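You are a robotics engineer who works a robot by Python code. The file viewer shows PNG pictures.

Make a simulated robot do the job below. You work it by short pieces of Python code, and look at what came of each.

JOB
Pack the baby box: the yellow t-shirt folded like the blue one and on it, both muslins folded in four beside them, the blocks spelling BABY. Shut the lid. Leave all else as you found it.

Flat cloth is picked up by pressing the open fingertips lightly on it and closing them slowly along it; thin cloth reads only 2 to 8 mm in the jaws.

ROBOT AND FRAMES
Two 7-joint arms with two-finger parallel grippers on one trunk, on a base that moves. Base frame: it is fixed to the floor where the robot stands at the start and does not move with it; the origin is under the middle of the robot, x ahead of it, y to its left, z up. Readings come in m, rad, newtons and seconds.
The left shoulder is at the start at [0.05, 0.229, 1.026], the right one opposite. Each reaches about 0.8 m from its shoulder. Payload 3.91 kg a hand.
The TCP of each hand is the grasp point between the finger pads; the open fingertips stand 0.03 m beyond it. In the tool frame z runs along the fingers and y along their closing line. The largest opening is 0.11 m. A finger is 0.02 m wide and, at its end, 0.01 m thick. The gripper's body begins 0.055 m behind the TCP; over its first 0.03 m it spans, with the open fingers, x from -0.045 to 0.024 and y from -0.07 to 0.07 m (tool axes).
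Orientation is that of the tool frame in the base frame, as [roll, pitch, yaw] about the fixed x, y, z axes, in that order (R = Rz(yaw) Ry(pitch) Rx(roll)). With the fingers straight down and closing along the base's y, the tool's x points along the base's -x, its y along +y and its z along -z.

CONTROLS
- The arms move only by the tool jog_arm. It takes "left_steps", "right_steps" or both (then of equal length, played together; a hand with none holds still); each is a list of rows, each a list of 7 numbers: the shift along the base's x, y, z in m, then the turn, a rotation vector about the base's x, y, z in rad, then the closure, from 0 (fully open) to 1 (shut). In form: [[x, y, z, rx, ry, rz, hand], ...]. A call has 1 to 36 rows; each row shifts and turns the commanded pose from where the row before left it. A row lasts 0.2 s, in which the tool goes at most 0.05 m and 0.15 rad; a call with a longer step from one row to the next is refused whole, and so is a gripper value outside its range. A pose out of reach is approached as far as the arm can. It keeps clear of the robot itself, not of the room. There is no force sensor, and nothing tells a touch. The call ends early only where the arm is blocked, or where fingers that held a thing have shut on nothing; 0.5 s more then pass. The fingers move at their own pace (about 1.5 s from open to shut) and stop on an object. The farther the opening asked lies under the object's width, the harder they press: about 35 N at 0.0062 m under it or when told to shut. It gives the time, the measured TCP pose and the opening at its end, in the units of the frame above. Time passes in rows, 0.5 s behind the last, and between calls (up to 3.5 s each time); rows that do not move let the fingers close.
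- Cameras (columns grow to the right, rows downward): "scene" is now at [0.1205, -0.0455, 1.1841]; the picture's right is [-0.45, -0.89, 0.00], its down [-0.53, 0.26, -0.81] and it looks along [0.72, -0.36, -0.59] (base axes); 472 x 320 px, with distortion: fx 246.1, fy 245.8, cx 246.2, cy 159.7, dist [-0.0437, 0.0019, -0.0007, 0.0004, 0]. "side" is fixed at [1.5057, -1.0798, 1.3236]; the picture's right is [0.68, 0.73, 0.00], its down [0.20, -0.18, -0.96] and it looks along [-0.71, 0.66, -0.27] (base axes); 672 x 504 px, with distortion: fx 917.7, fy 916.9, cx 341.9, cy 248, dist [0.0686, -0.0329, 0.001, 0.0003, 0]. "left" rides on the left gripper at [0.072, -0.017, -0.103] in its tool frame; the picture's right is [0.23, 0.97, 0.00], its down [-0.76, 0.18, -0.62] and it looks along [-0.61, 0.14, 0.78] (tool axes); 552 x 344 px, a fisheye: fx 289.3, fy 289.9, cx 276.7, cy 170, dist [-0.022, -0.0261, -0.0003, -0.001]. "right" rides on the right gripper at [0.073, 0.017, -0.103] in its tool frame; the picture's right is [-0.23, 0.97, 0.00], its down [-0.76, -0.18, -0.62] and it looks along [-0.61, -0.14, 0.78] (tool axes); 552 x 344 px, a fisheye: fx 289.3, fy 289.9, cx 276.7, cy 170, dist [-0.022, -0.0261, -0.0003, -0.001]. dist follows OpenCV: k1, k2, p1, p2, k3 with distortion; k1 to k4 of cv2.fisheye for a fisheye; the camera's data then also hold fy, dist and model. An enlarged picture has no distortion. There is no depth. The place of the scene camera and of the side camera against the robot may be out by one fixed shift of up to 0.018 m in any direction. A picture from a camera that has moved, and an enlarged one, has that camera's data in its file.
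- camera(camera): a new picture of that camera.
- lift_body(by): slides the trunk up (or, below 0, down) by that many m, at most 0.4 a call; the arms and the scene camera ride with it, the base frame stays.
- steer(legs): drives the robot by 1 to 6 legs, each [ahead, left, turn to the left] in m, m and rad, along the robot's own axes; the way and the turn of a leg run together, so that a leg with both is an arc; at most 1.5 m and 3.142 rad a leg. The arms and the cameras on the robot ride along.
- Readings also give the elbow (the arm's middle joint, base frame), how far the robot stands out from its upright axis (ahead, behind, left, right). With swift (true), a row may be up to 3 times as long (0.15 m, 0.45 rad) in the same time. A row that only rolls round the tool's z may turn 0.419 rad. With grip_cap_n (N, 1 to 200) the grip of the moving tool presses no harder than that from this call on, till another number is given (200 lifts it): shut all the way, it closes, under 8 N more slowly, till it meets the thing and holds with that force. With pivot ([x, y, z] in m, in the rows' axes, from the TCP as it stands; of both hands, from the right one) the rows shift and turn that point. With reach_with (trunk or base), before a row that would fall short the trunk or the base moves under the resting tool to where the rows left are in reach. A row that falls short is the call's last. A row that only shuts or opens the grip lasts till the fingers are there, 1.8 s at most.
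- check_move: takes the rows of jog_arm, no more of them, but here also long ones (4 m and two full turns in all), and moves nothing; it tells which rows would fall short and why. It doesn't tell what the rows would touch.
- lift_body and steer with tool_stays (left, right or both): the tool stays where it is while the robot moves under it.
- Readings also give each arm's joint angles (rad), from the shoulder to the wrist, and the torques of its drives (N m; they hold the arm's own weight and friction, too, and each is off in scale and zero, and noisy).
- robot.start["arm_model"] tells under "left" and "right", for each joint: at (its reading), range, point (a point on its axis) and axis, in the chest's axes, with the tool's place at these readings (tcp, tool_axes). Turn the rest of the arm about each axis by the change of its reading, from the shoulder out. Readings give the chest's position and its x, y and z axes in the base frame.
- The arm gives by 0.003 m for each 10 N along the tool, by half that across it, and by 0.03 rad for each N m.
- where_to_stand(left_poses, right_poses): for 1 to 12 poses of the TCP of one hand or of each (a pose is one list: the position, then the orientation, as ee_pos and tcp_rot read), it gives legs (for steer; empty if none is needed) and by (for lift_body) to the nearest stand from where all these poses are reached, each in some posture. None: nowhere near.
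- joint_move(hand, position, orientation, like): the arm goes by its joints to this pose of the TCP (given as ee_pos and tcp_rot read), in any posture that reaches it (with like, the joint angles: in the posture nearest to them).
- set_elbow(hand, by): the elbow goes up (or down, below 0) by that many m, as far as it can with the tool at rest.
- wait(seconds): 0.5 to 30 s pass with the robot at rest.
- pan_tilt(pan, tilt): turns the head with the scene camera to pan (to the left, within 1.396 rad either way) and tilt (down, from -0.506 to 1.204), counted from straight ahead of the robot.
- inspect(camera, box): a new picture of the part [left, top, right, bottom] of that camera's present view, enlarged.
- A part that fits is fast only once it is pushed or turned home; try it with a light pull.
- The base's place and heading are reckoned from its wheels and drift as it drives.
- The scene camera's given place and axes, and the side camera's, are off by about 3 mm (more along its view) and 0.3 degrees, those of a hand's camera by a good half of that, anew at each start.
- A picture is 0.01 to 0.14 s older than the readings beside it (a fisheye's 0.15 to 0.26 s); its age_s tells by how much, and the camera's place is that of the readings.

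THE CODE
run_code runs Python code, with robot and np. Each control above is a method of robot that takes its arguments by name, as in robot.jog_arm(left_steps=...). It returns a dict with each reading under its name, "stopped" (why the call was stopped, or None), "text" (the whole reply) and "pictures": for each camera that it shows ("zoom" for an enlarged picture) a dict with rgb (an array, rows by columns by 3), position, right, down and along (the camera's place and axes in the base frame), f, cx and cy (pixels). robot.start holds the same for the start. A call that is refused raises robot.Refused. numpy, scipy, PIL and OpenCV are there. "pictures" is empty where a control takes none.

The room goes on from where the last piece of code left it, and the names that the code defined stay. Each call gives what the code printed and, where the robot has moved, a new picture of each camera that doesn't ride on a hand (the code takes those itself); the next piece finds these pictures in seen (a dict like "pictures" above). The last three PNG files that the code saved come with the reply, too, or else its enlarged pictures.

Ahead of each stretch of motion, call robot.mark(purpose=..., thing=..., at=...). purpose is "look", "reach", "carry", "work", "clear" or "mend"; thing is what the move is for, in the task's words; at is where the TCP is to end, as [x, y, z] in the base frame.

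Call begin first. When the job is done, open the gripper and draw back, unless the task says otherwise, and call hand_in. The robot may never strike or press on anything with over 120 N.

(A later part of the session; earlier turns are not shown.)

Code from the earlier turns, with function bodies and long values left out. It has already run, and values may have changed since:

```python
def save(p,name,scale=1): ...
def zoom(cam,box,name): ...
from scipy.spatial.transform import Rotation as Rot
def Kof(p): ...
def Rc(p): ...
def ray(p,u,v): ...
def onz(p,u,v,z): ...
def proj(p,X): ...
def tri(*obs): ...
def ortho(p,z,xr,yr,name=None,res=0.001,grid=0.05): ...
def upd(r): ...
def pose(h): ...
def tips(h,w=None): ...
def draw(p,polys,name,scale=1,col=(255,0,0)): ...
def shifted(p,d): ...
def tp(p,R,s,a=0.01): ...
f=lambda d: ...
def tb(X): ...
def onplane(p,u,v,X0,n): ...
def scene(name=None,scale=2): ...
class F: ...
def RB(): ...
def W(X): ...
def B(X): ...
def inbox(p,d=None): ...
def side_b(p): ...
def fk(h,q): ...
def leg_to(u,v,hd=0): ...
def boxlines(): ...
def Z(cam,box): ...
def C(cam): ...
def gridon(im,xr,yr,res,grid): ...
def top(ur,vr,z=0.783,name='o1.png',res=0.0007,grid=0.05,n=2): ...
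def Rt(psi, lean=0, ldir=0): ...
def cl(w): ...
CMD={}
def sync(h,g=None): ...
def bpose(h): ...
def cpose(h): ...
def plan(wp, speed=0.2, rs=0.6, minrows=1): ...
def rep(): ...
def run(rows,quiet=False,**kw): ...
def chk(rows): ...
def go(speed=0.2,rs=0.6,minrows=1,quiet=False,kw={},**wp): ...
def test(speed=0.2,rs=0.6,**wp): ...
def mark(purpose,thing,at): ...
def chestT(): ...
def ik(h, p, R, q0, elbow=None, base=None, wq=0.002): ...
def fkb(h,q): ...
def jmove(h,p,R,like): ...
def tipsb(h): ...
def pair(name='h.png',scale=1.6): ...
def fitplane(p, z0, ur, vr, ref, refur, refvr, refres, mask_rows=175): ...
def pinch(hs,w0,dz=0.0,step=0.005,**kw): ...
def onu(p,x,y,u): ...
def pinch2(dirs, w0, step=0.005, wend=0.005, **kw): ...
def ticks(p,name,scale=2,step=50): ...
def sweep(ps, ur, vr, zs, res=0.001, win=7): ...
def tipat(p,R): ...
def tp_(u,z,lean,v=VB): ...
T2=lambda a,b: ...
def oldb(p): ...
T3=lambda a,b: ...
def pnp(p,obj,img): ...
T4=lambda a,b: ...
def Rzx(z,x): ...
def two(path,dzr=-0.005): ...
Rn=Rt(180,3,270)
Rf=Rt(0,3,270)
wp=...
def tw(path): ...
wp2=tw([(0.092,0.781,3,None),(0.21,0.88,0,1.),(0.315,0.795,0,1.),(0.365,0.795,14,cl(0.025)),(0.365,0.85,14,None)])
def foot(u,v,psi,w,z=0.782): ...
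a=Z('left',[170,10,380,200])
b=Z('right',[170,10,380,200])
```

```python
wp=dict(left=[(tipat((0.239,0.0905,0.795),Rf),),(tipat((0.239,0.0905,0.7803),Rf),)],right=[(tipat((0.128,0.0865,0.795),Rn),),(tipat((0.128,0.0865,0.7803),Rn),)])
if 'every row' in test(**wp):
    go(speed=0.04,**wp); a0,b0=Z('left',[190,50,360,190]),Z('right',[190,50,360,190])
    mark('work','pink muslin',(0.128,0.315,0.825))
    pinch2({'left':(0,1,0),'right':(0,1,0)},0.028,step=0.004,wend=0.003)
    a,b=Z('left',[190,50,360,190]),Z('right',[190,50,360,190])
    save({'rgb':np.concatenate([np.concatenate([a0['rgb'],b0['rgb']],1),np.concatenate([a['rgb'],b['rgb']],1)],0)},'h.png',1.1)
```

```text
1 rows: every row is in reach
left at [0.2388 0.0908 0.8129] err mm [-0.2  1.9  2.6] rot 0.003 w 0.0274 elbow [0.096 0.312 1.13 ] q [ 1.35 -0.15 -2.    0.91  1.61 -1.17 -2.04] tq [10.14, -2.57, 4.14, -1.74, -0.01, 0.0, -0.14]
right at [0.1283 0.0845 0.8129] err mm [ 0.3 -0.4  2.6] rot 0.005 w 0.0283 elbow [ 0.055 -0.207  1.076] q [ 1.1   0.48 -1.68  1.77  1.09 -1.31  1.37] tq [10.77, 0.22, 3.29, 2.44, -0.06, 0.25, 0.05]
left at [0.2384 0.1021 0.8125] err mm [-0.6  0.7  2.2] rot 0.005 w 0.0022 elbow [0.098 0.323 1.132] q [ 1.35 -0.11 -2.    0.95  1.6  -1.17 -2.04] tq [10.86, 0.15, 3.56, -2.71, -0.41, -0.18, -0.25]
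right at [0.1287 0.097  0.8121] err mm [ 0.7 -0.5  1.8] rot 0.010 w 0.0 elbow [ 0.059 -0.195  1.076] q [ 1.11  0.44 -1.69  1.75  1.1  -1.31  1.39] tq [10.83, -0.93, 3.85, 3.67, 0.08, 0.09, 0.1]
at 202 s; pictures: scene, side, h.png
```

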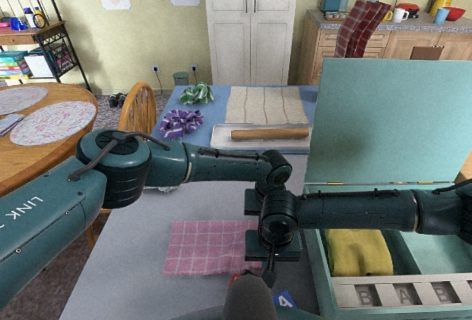

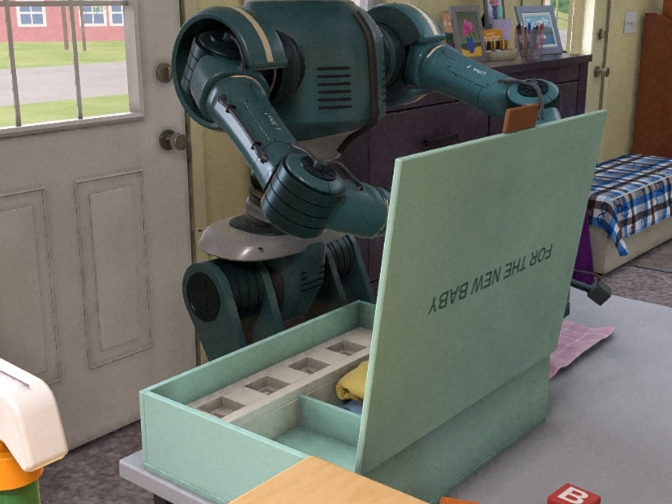

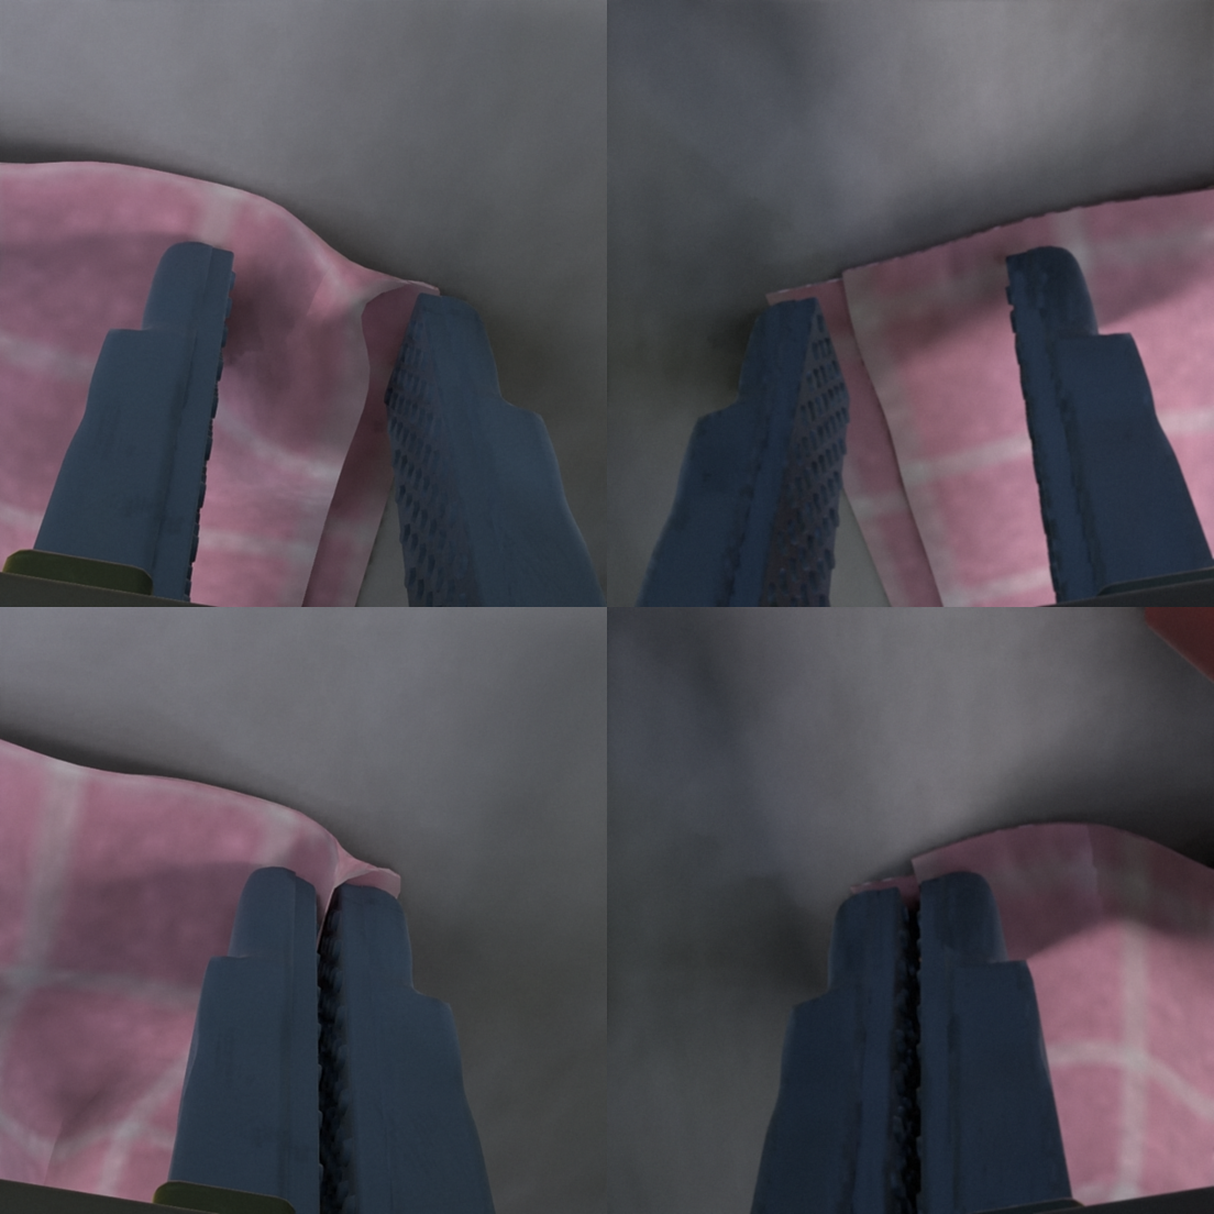

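```python
mark('mend','pink muslin',(0.128,0.0865,0.81))
d=RB()@np.array([0,-1.,0]); ws=[0.012,0.017,0.022,0.028]; prev=0; rr=[]
for w in ws: rr.append(list(d*(w-prev)/2)+[0,0,0,cl(w)]); prev=w
run({'right':np.array(rr)},quiet=True)
p,_=cpose('right'); t=p+0.03*Rn[:,2]; Rn=Rt(180,0.6,270)
go(right=[(tipat((t[0],t[1],0.7793),Rn),Rn)],speed=0.02)
save(Z('right',[190,50,400,190]),'h.png',1.6)
```

```text
left at [0.2384 0.1022 0.8124] err mm [-0.6  0.8  2.1] rot 0.005 w 0.0022 elbow [0.098 0.323 1.132] q [ 1.35 -0.11 -2.    0.95  1.6  -1.17 -2.04] tq [11.01, -0.13, 3.87, -2.22, -0.53, -0.22, -0.17]
right at [0.1291 0.086  0.8127] err mm [1.1 1.3 3.4] rot 0.007 w 0.0278 elbow [ 0.059 -0.199  1.078] q [ 1.12  0.45 -1.7   1.76  1.09 -1.34  1.39] tq [10.5, 0.63, 2.3, 3.22, 0.34, -0.4, 0.11]
at 203 s; pictures: scene, side, h.png
```

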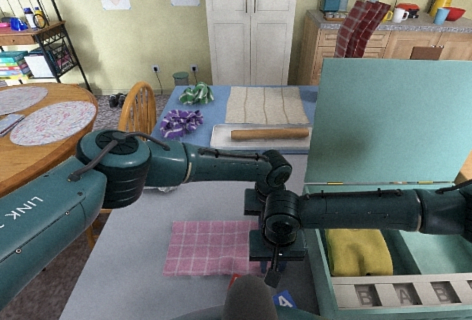

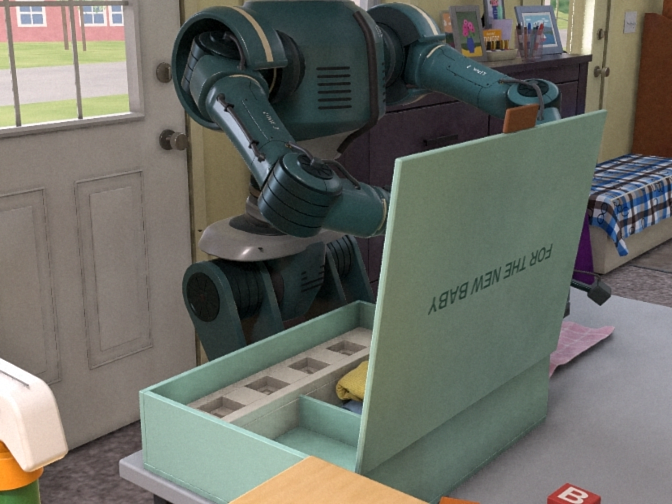

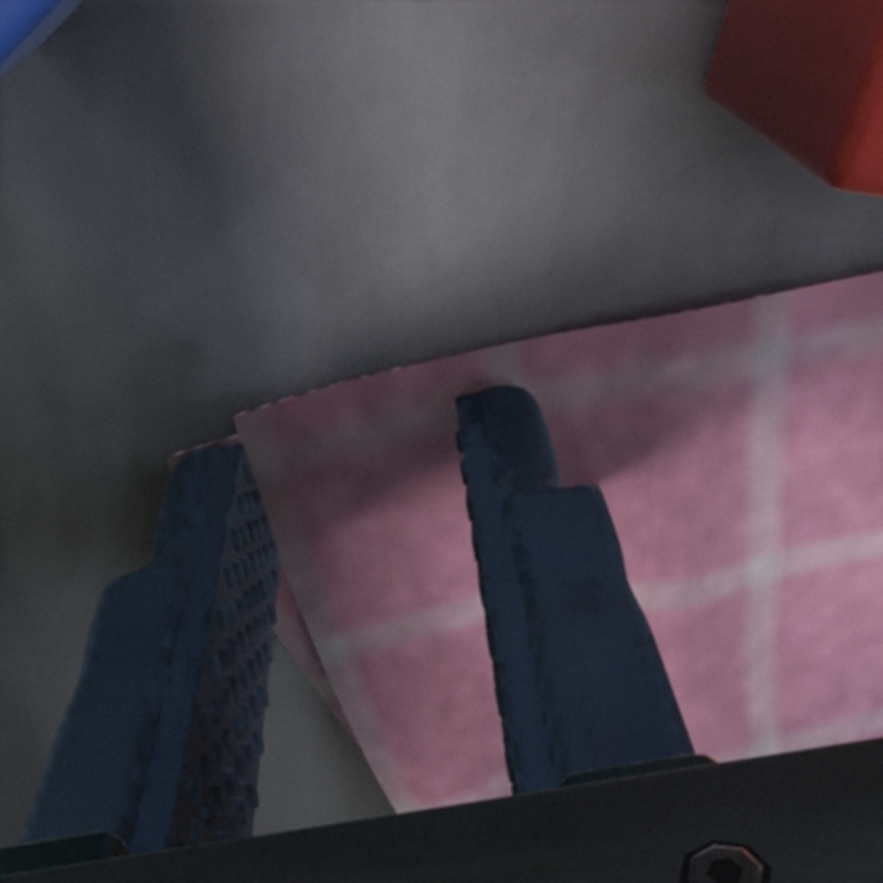

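```python
d=RB()@np.array([0,1.,0])
run({'right':np.array([list(d*0.002)+[0,0,0,cl(w)] for w in(0.024,0.02,0.016)])})
save(Z('right',[190,50,400,190]),'h.png',1.6)
```

```text
left at [0.2385 0.1022 0.8124] err mm [-0.5  0.7  2.1] rot 0.005 w 0.0022 elbow [0.098 0.323 1.132] q [ 1.35 -0.11 -2.    0.95  1.6  -1.17 -2.04] tq [10.73, 0.12, 3.63, -2.3, -0.38, -0.09, -0.12]
right at [0.1285 0.0896 0.8123] err mm [ 0.5 -1.1  3. ] rot 0.010 w 0.0149 elbow [ 0.06  -0.194  1.077] q [ 1.12  0.43 -1.7   1.75  1.09 -1.34  1.4 ] tq [10.39, -0.89, 3.83, 3.19, 0.22, 0.35, 0.1]
at 204 s; pictures: scene, side, h.png
```

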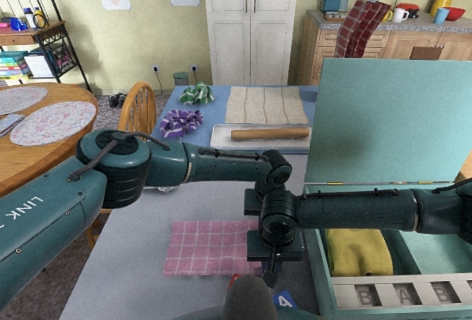

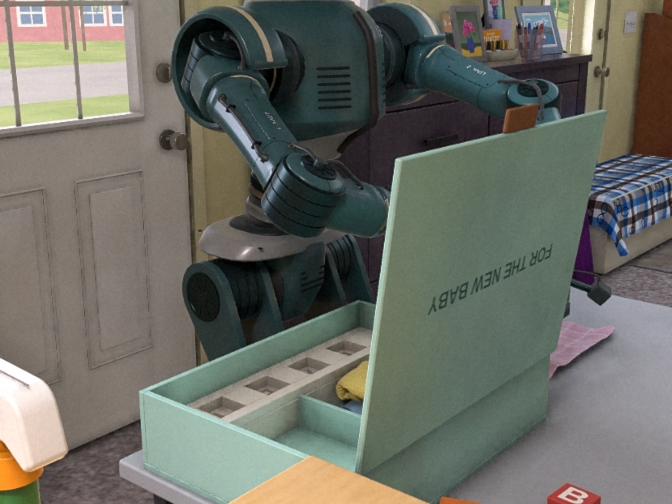

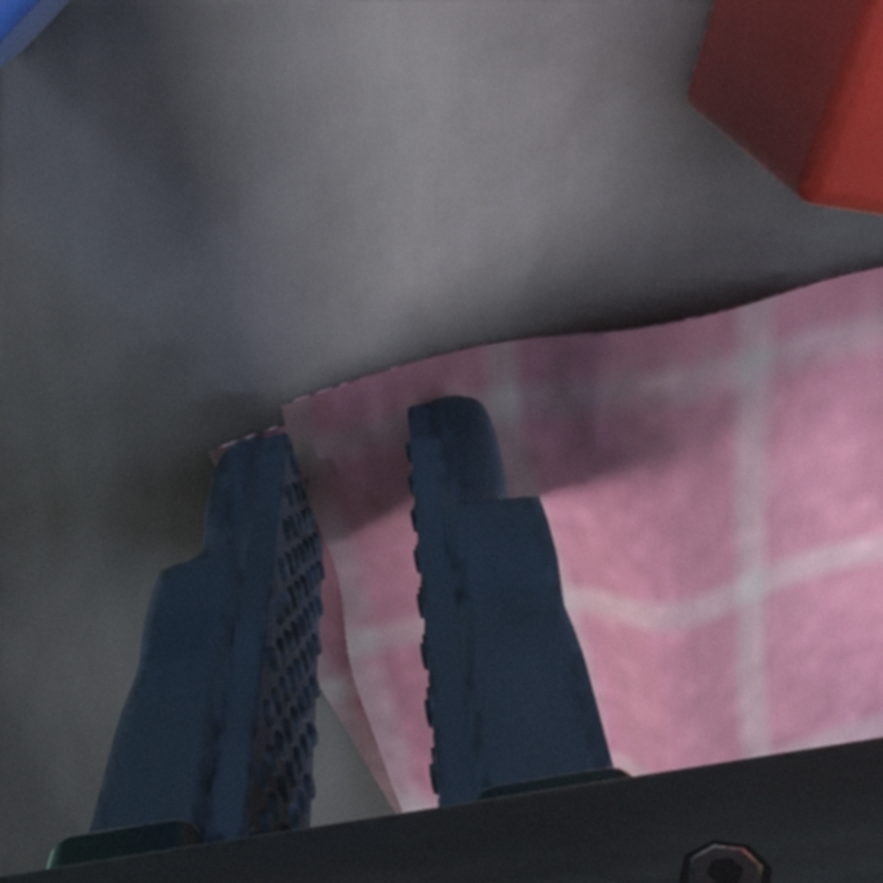

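```python
rep()
save(C('right'),'r.png',2); save(C('left'),'l.png',2); save(C('scene'),'s.png',2)
```

```text
left at [0.2385 0.1022 0.8124] err mm [-0.5  0.7  2.1] rot 0.005 w 0.0022 elbow [0.098 0.323 1.132] q [ 1.35 -0.11 -2.    0.95  1.6  -1.17 -2.04] tq [10.73, 0.12, 3.63, -2.3, -0.38, -0.09, -0.12]
right at [0.1285 0.0896 0.8123] err mm [ 0.5 -1.1  3. ] rot 0.010 w 0.0149 elbow [ 0.06  -0.194  1.077] q [ 1.12  0.43 -1.7   1.75  1.09 -1.34  1.4 ] tq [10.39, -0.89, 3.83, 3.19, 0.22, 0.35, 0.1]
at 204 s; pictures: r.png, l.png, s.png
```

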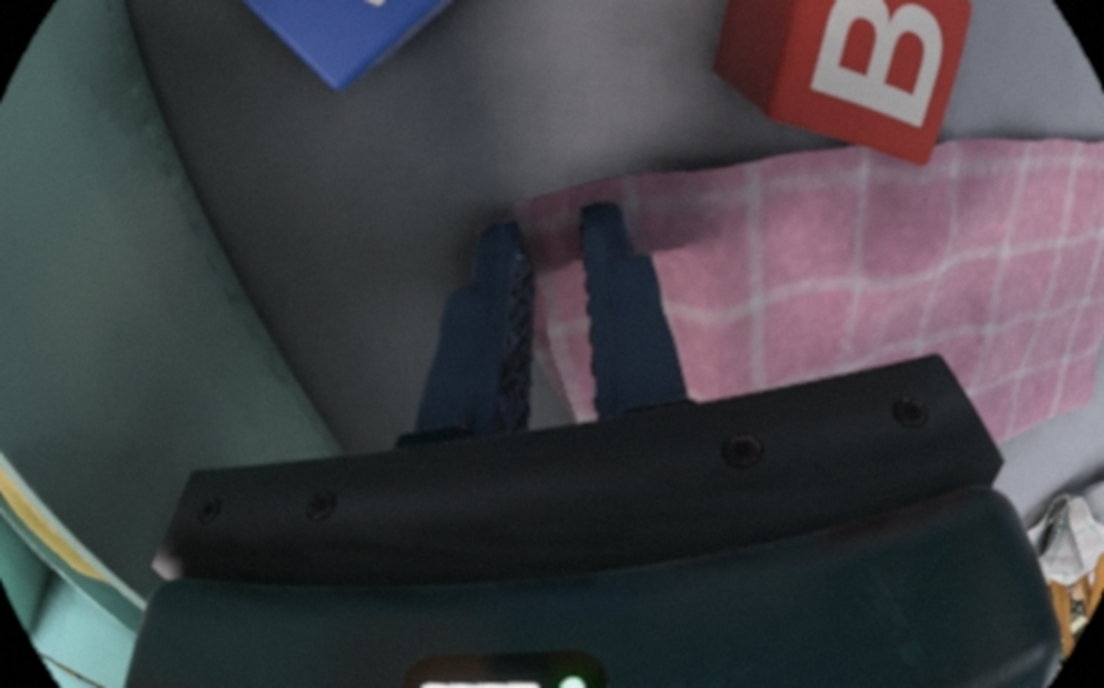

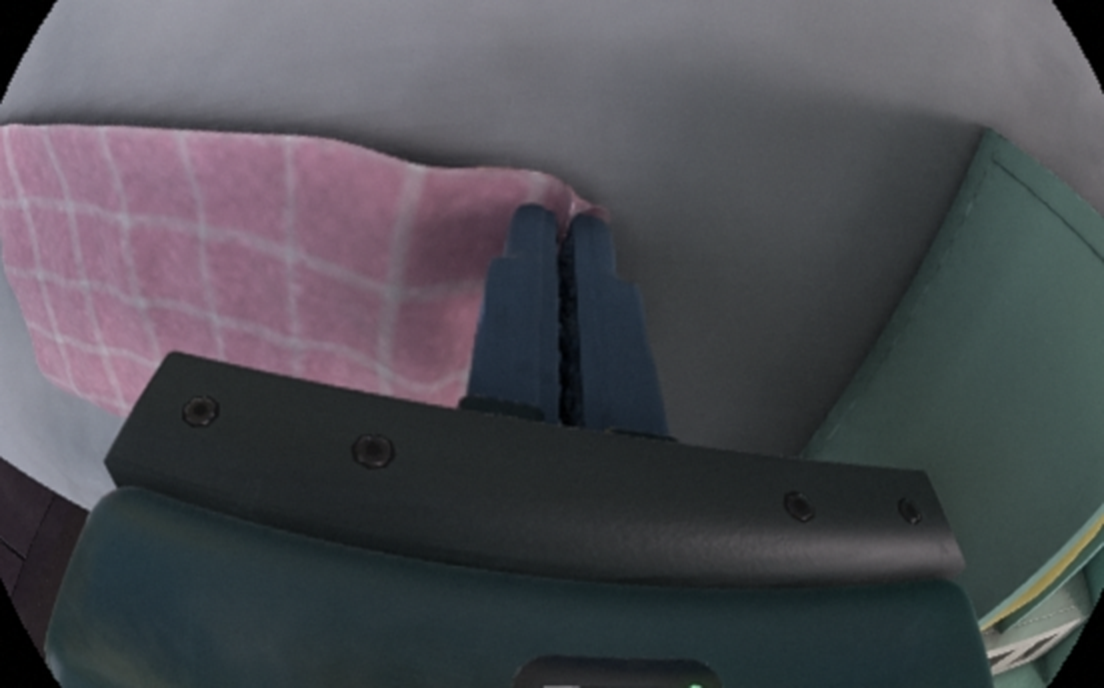

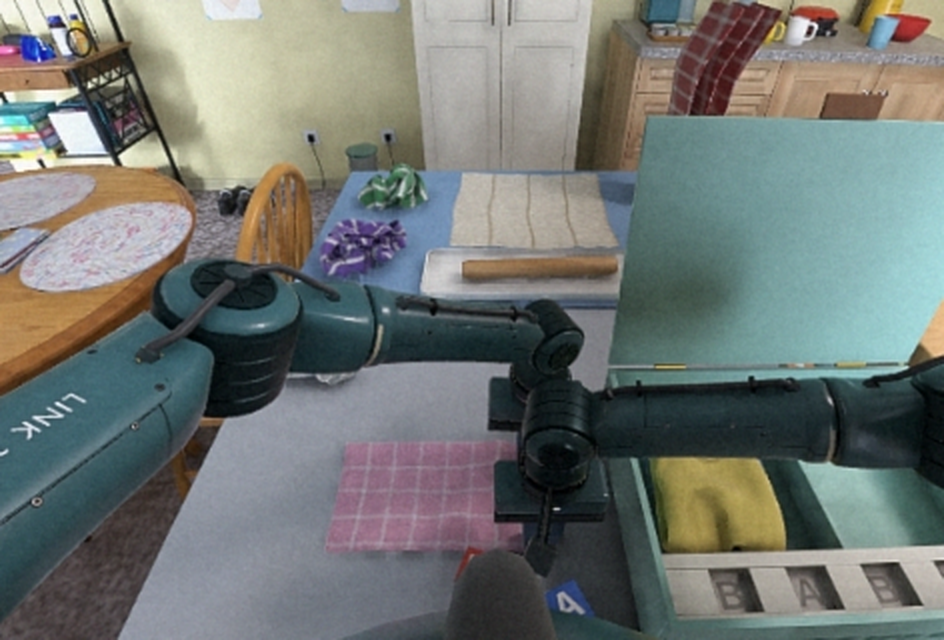

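```python
z=Z('right',[215,70,385,220]); save(z,'r.png',1)
print(z['rgb'].shape)
z2=Z('left',[170,50,340,200]); save(z2,'l.png',1)
p=C('side'); save(p,'sd.png',1.5)
```

```text
(552, 552, 3)
at 204 s; pictures: r.png, l.png, sd.png
```

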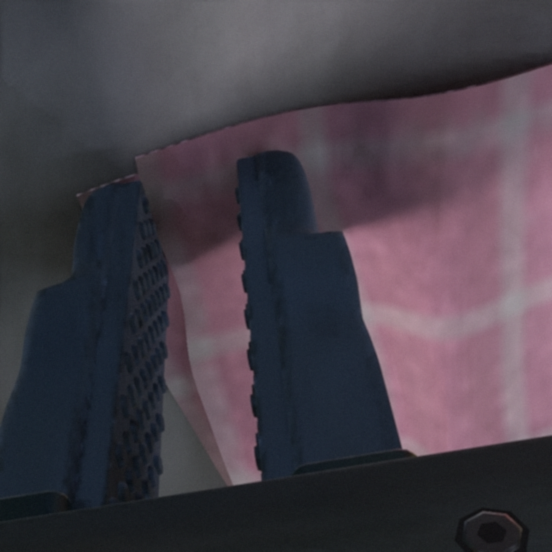

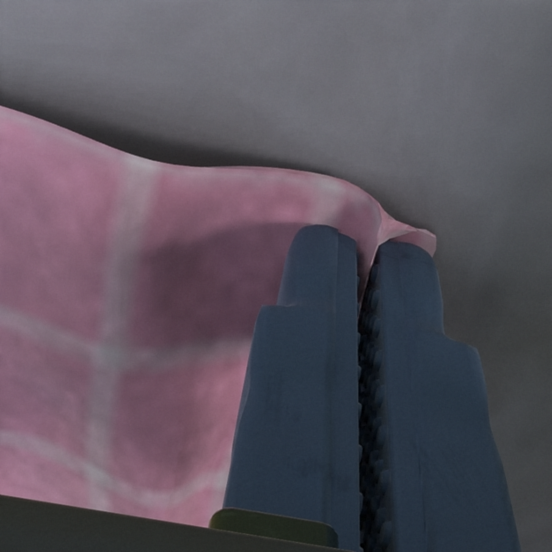

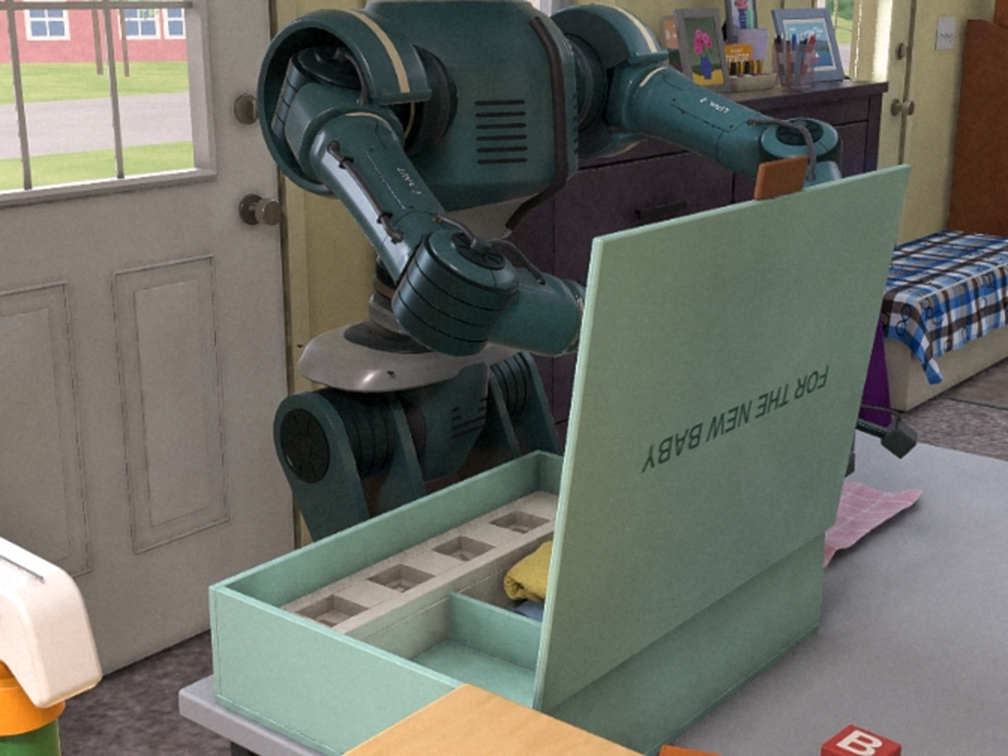

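```python
for h in('left','right'):
    p,R=bpose(h); pc,Rc_=cpose(h)
    print(h,'z axis',R[:,2].round(4),'y axis',R[:,1].round(4),'cmd y',Rc_[:,1].round(4),'rot err',Rot.from_matrix(R@Rc_.T).as_rotvec().round(4), 'cmd p',pc.round(4),CMD[h][2])
p=C('right')
# box wall bottom edge and others, as a check of true tilt
im=ortho(p,0.7815,(0.03,0.2),(0.0,0.25),None,0.0003,0)
gridon(im,(0.03,0.2),(0.0,0.25),0.0003,0.02).save('o1.png')
```

```text
left z axis [-0.0028  0.0506 -0.9987] y axis [-0.0039 -0.9987 -0.0506] cmd y [-0.     -0.9986 -0.0523] rot err [-0.0018  0.003  -0.0038] cmd p [0.239  0.1014 0.8103] 1.0
right z axis [ 0.007   0.0036 -1.    ] y axis [0.0012 1.     0.0036] cmd y [0.     0.9999 0.0105] rot err [-0.0069 -0.007  -0.0012] cmd p [0.128  0.0907 0.8093] 0.8545454545454545
at 204 s; pictures: o1.png
```

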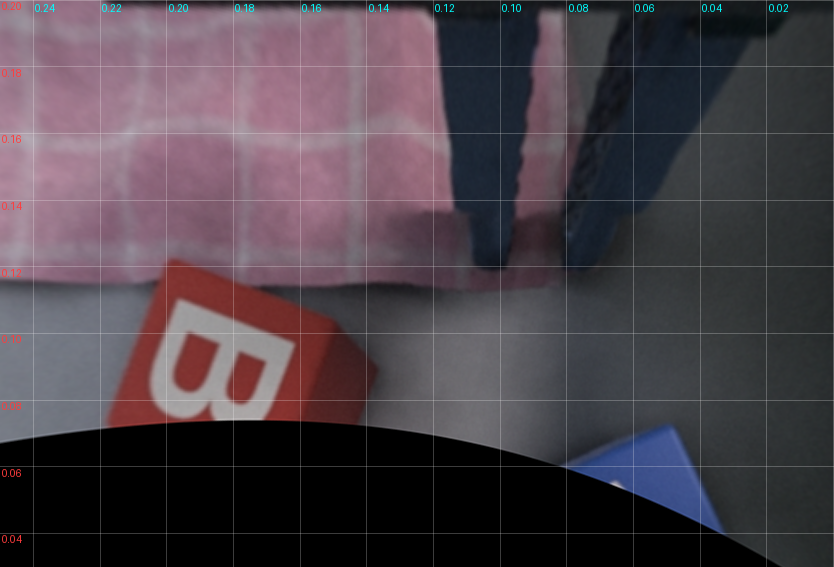

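```python
mark('mend','pink muslin',(0.128,0.082,0.809))
# reopen with inner finger static (outer finger drags the corner back)
rows=[]; d=RB()@np.array([0,-1.,0]); 
for w in (0.022,0.029,0.036): rows.append(list(d*0.0035)+[0,0,0,cl(w)])
run({'right':np.array(rows)},quiet=True)
a=Z('right',[195,60,395,220])
pc,_=cpose('right'); tip=pc+0.03*cpose('right')[1][:,2]
Rn=Rt(180,0.8,90)
go(right=[(tipat(tip+[0,0,-0.0015],Rn),Rn,cl(0.036))],minrows=2)
b=Z('right',[195,60,395,220])
save({'rgb':np.concatenate([a['rgb'],b['rgb']],1)},'r.png',1)
p,R=bpose('right'); print(R[:,1].round(4))
```

```text
left at [0.2385 0.1025 0.8124] err mm [-0.5  1.   2.1] rot 0.005 w 0.0022 elbow [0.098 0.323 1.132] q [ 1.35 -0.11 -2.    0.95  1.6  -1.17 -2.04] tq [11.3, -0.5, 3.67, -2.62, -0.39, -0.17, -0.2]
right at [0.1288 0.083  0.8124] err mm [0.8 2.1 4.6] rot 0.006 w 0.0358 elbow [ 0.06  -0.198  1.078] q [ 1.12  0.45 -1.7   1.75  1.1  -1.35  1.39] tq [10.26, 1.45, 2.27, 1.38, -0.03, -0.63, 0.06]
[-0.0028  1.     -0.0086]
at 206 s; pictures: scene, side, r.png
```

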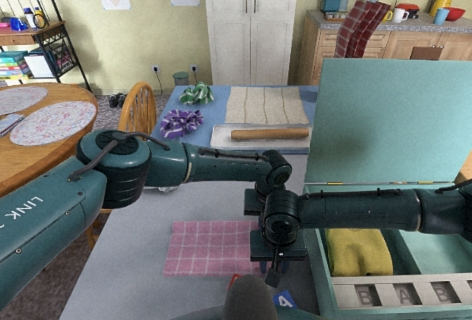

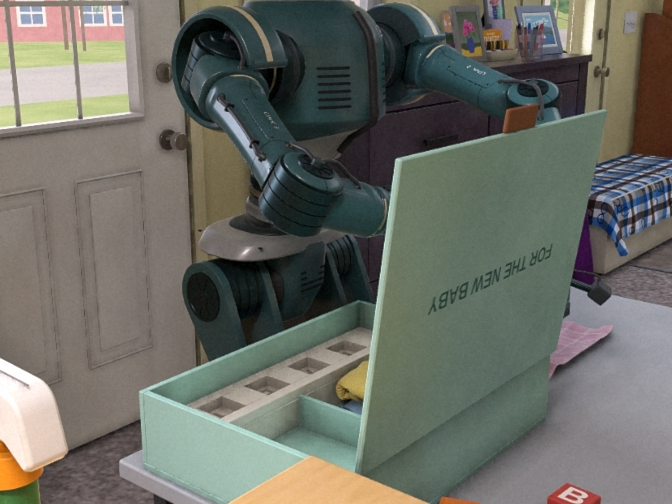

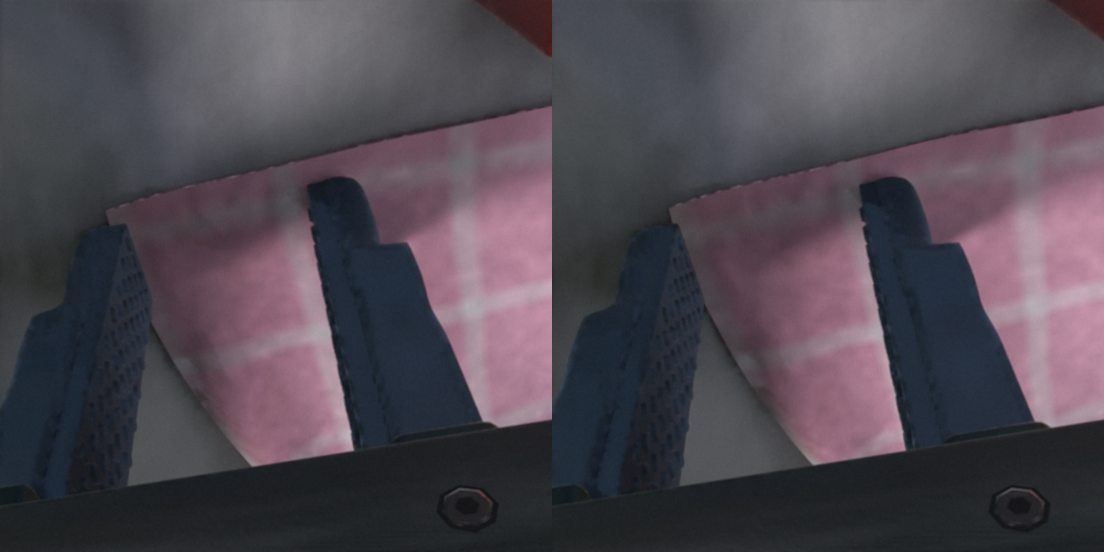

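```python
rows=[]; d=RB()@np.array([0,1.,0])
for w in (0.032,0.028,0.024): rows.append(list(d*0.002)+[0,0,0,cl(w)])
run({'right':np.array(rows)})
b=Z('right',[195,60,395,220]); save(b,'r.png',1.5)
p,R=bpose('right'); print(R[:,1].round(4))
```

```text
left at [0.2385 0.1024 0.8124] err mm [-0.5  0.9  2.1] rot 0.005 w 0.0022 elbow [0.098 0.323 1.132] q [ 1.35 -0.11 -2.    0.95  1.6  -1.17 -2.04] tq [10.87, -0.65, 3.82, -2.03, -0.32, -0.14, -0.25]
right at [0.1286 0.0859 0.8123] err mm [ 0.6 -1.1  4.5] rot 0.007 w 0.0228 elbow [ 0.06  -0.195  1.077] q [ 1.12  0.44 -1.7   1.75  1.09 -1.36  1.4 ] tq [8.9, -1.58, 2.27, 2.72, 0.26, 0.62, 0.12]
[-0.0017  0.9999 -0.0126]
at 207 s; pictures: scene, side, r.png
```

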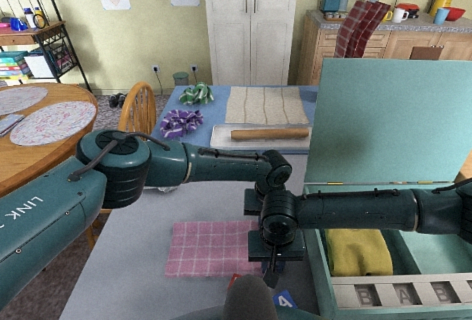

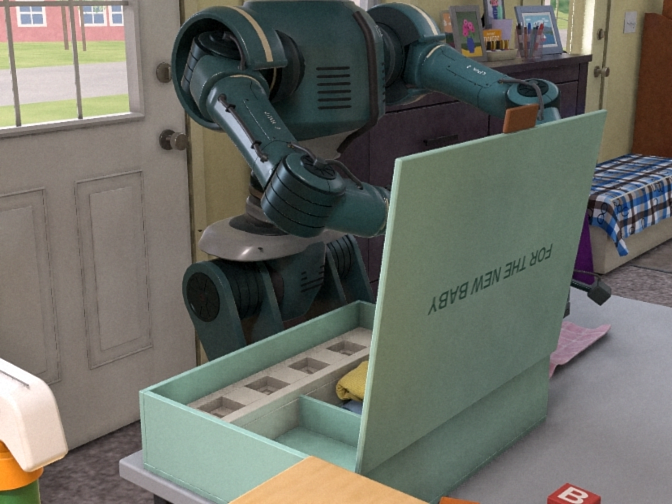

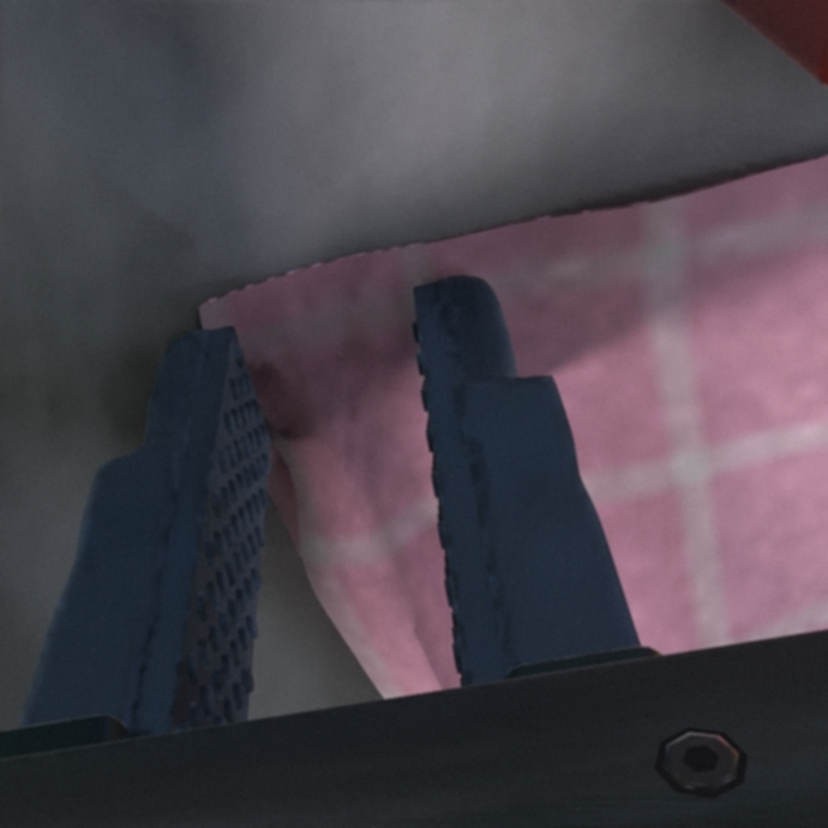

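```python
rows=[]; d=RB()@np.array([0,1.,0])
for w in (0.020,0.016,0.0125): rows.append(list(d*0.0015)+[0,0,0,cl(w)])
run({'right':np.array(rows)})
b=Z('right',[215,70,365,220]); save(b,'r.png',1.5)
p,R=bpose('right'); print(R[:,1].round(4))
```

```text
left at [0.2384 0.1024 0.8124] err mm [-0.6  1.   2.1] rot 0.006 w 0.0022 elbow [0.098 0.323 1.132] q [ 1.35 -0.11 -2.    0.95  1.6  -1.17 -2.04] tq [11.09, -0.5, 3.98, -2.01, -0.31, -0.08, -0.2]
right at [0.1291 0.0908 0.8124] err mm [ 1.1 -0.6  4.6] rot 0.006 w 0.0115 elbow [ 0.062 -0.19   1.076] q [ 1.12  0.42 -1.7   1.74  1.09 -1.36  1.4 ] tq [9.0, -1.56, 2.57, 2.68, 0.33, 0.62, 0.15]
[-0.0027  0.9999 -0.0136]
at 208 s; pictures: scene, side, r.png
```

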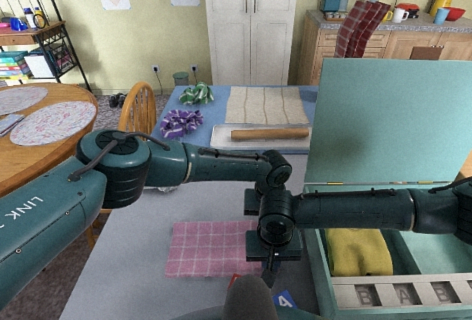

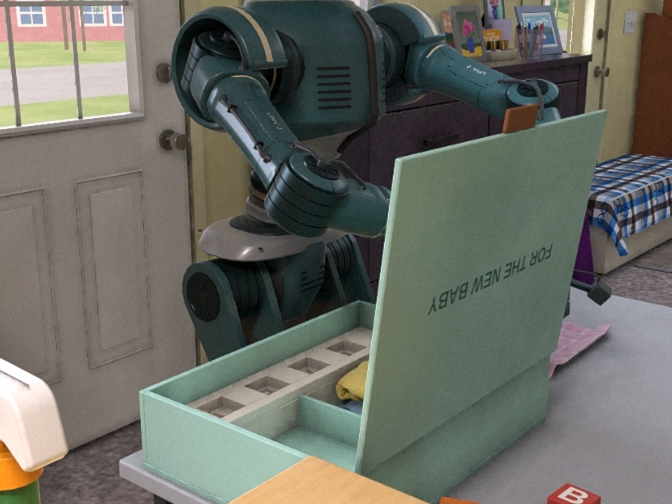

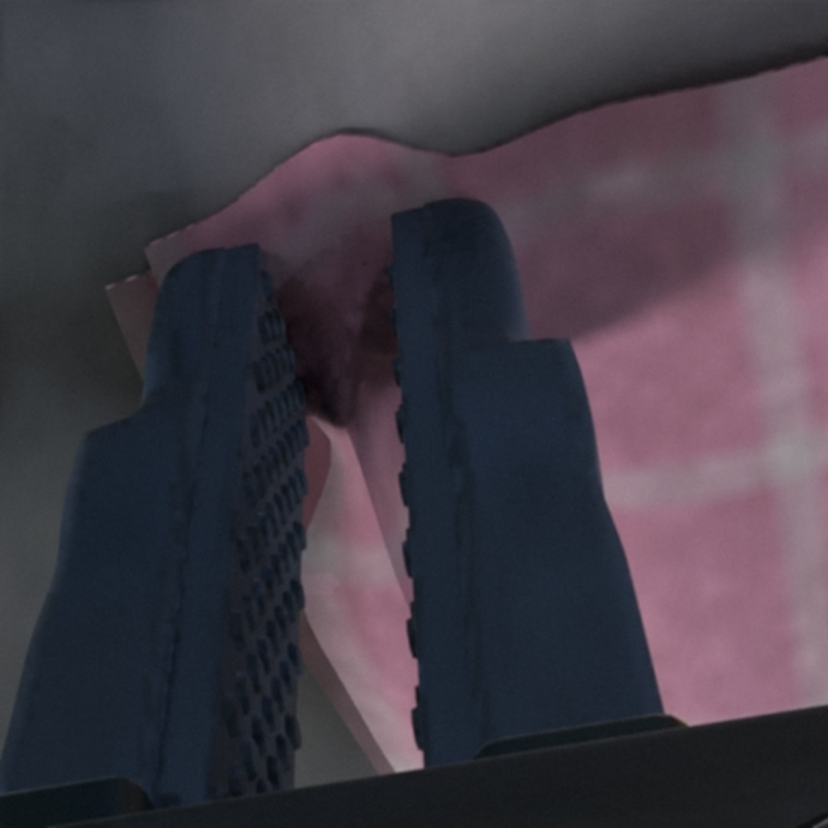

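```python
d=RB()@np.array([0,1.,0])
run({'right':np.array([list(d*0.002)+[0,0,0,1.0],[0,0,0,0,0,0,1.]])})
a=Z('right',[215,70,365,220])
mark('work','pink muslin: second fold',(0.128,0.115,0.845))
go(left=[(tipat((0.242,0.115,0.812),Rt(0,0,270)),Rt(0,0,270))],right=[(tipat((0.128,0.108,0.812),Rt(180,0,270)),Rt(180,0,270))],speed=0.06)
b=Z('right',[175,50,415,290])
save({'rgb':np.concatenate([a['rgb'],b['rgb']],1)},'r.png',1)
pair()
```

```text
left at [0.2384 0.1024 0.8124] err mm [-0.6  1.   2.1] rot 0.006 w 0.0022 elbow [0.098 0.323 1.132] q [ 1.35 -0.11 -2.    0.95  1.6  -1.17 -2.04] tq [11.51, -0.89, 3.79, -2.32, -0.37, -0.08, -0.15]
right at [0.129  0.0939 0.8125] err mm [1.  0.5 4.7] rot 0.002 w 0.0022 elbow [ 0.062 -0.187  1.076] q [ 1.12  0.41 -1.69  1.73  1.1  -1.37  1.4 ] tq [8.85, -0.37, 2.43, 3.3, 0.28, 0.25, 0.08]
left at [0.2401 0.1171 0.8424] err mm [-1.9  2.1  0.4] rot 0.005 w 0.0022 elbow [0.106 0.358 1.152] q [ 1.42  0.   -1.96  1.11  1.6  -1.16 -2.01] tq [13.78, -0.28, 6.08, -2.85, -0.69, 0.18, -0.24]
right at [0.129  0.108  0.8441] err mm [1.  0.  2.1] rot 0.007 w 0.0022 elbow [ 0.071 -0.181  1.09 ] q [ 1.17  0.39 -1.67  1.78  1.15 -1.41  1.44] tq [11.62, -0.83, 4.31, 4.28, 0.84, -0.21, 0.07]
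at 210 s; pictures: scene, side, r.png, h.png
```

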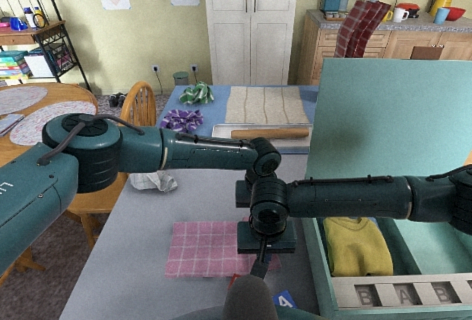

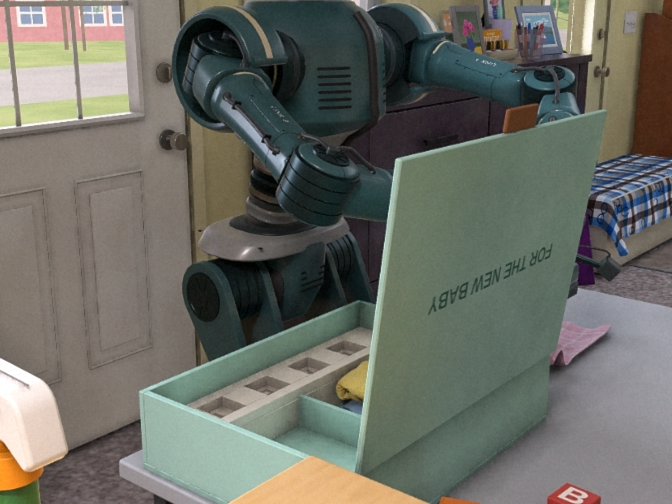

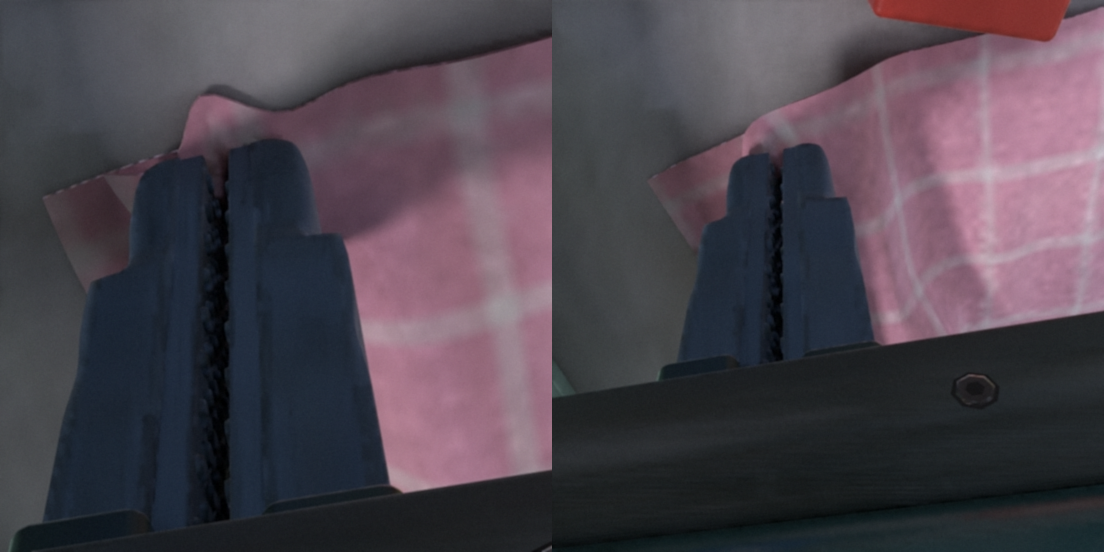

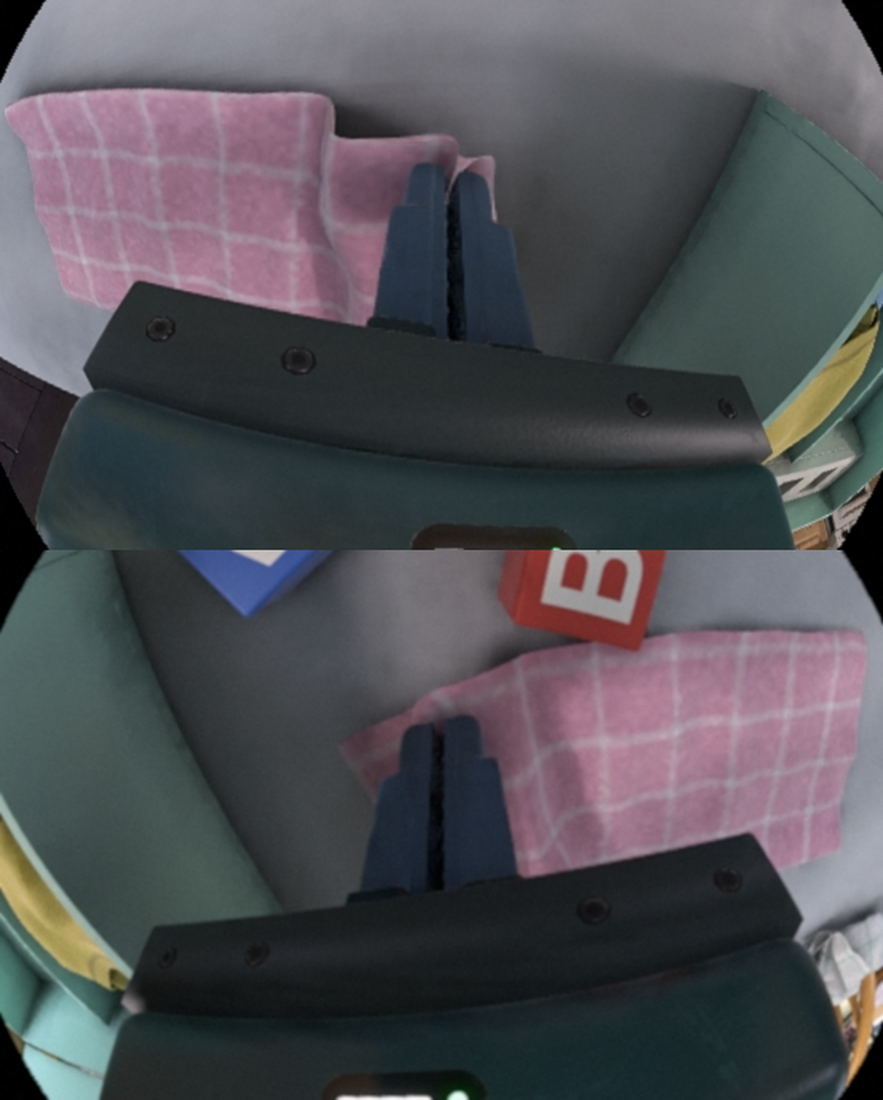

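```python
mark('work','pink muslin: second fold',(0.127,0.315,0.825))
def tw(path,dv=-0.006):
    return dict(left=[(tipat((0.243,v,z),Rt(0,l,270)),Rt(0,l,270),g) for v,z,l,g in path],right=[(tipat((0.127,v+dv,z),Rt(180,l,270)),Rt(180,l,270),g) for v,z,l,g in path])
pth=tw([(0.15,0.838,0,1),(0.21,0.85,0,1),(0.25,0.845,0,1)])
print(test(**pth))
go(speed=0.12,**pth)
pair()
top((0.05,0.32),(0.02,0.42))
```

```text
4 rows: every row is in reach
every row is in reach
left at [0.2405 0.251  0.8751] err mm [-2.5  1.   0.1] rot 0.005 w 0.0022 elbow [0.093 0.481 1.191] q [ 1.55  0.4  -1.99  1.47  1.6  -1.14 -2.07] tq [14.11, 1.07, 6.87, -3.45, -0.89, 0.22, -0.25]
right at [0.1283 0.2436 0.8761] err mm [ 1.3 -0.4  1.1] rot 0.008 w 0.0022 elbow [ 0.091 -0.052  1.095] q [ 1.21 -0.03 -1.62  1.45  1.21 -1.5   1.51] tq [11.32, -3.1, 4.47, 4.1, 0.87, -0.06, 0.14]
at 212 s; pictures: scene, side, h.png, o1.png
```

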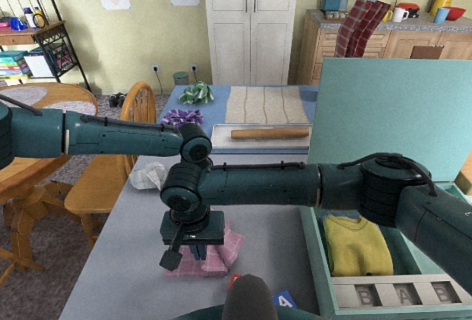

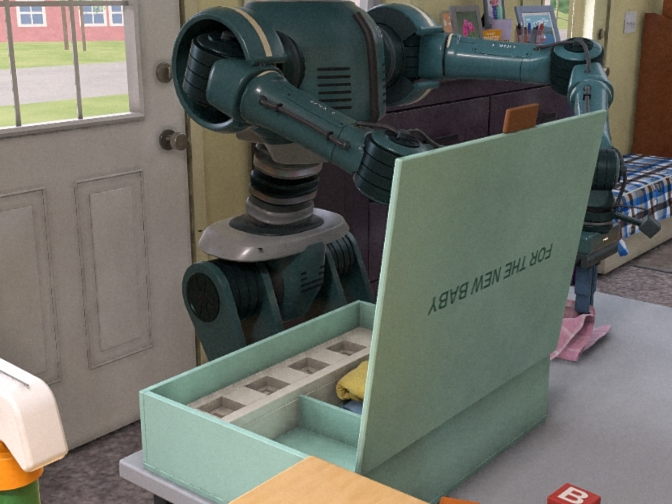

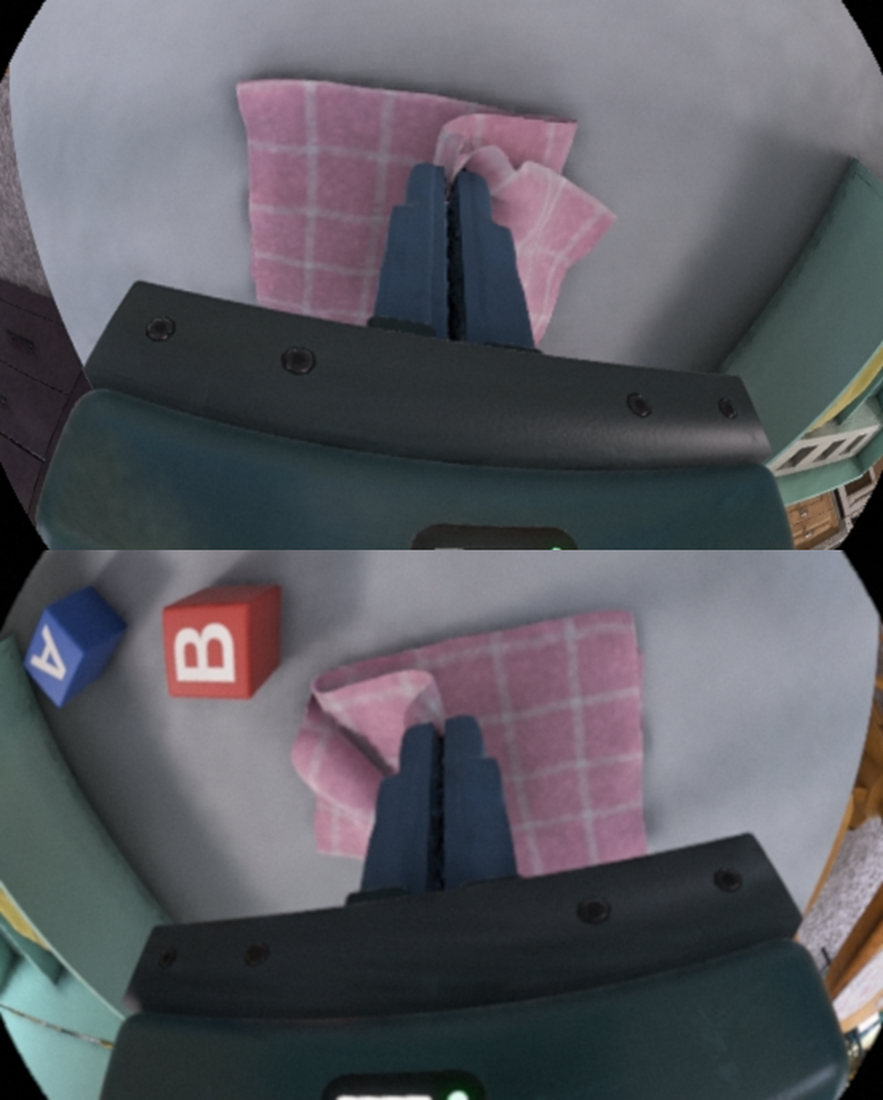

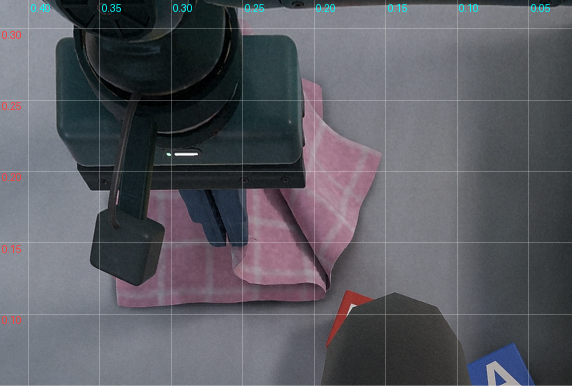

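```python
pth=tw([(0.29,0.825,0,1),(0.315,0.797,0,1)],dv=0.0)
print(test(**pth))
go(speed=0.10,**pth)
a,b=pair()
top((0.05,0.32),(0.12,0.45))
```

```text
3 rows: every row is in reach
every row is in reach
left at [0.2411 0.3175 0.827 ] err mm [-1.9  2.5  0. ] rot 0.005 w 0.0022 elbow [0.076 0.516 1.17 ] q [ 1.47  0.52 -2.05  1.45  1.55 -1.04 -2.19] tq [13.37, 0.62, 6.38, -2.4, -0.6, 0.42, -0.18]
right at [0.1285 0.3145 0.8283] err mm [ 1.5 -0.5  1.3] rot 0.002 w 0.0022 elbow [0.062 0.027 1.076] q [ 1.11 -0.3  -1.66  1.05  1.16 -1.4   1.4 ] tq [11.62, -5.08, 4.35, 4.06, 0.7, -0.09, 0.13]
at 213 s; pictures: scene, side, h.png, o1.png
```

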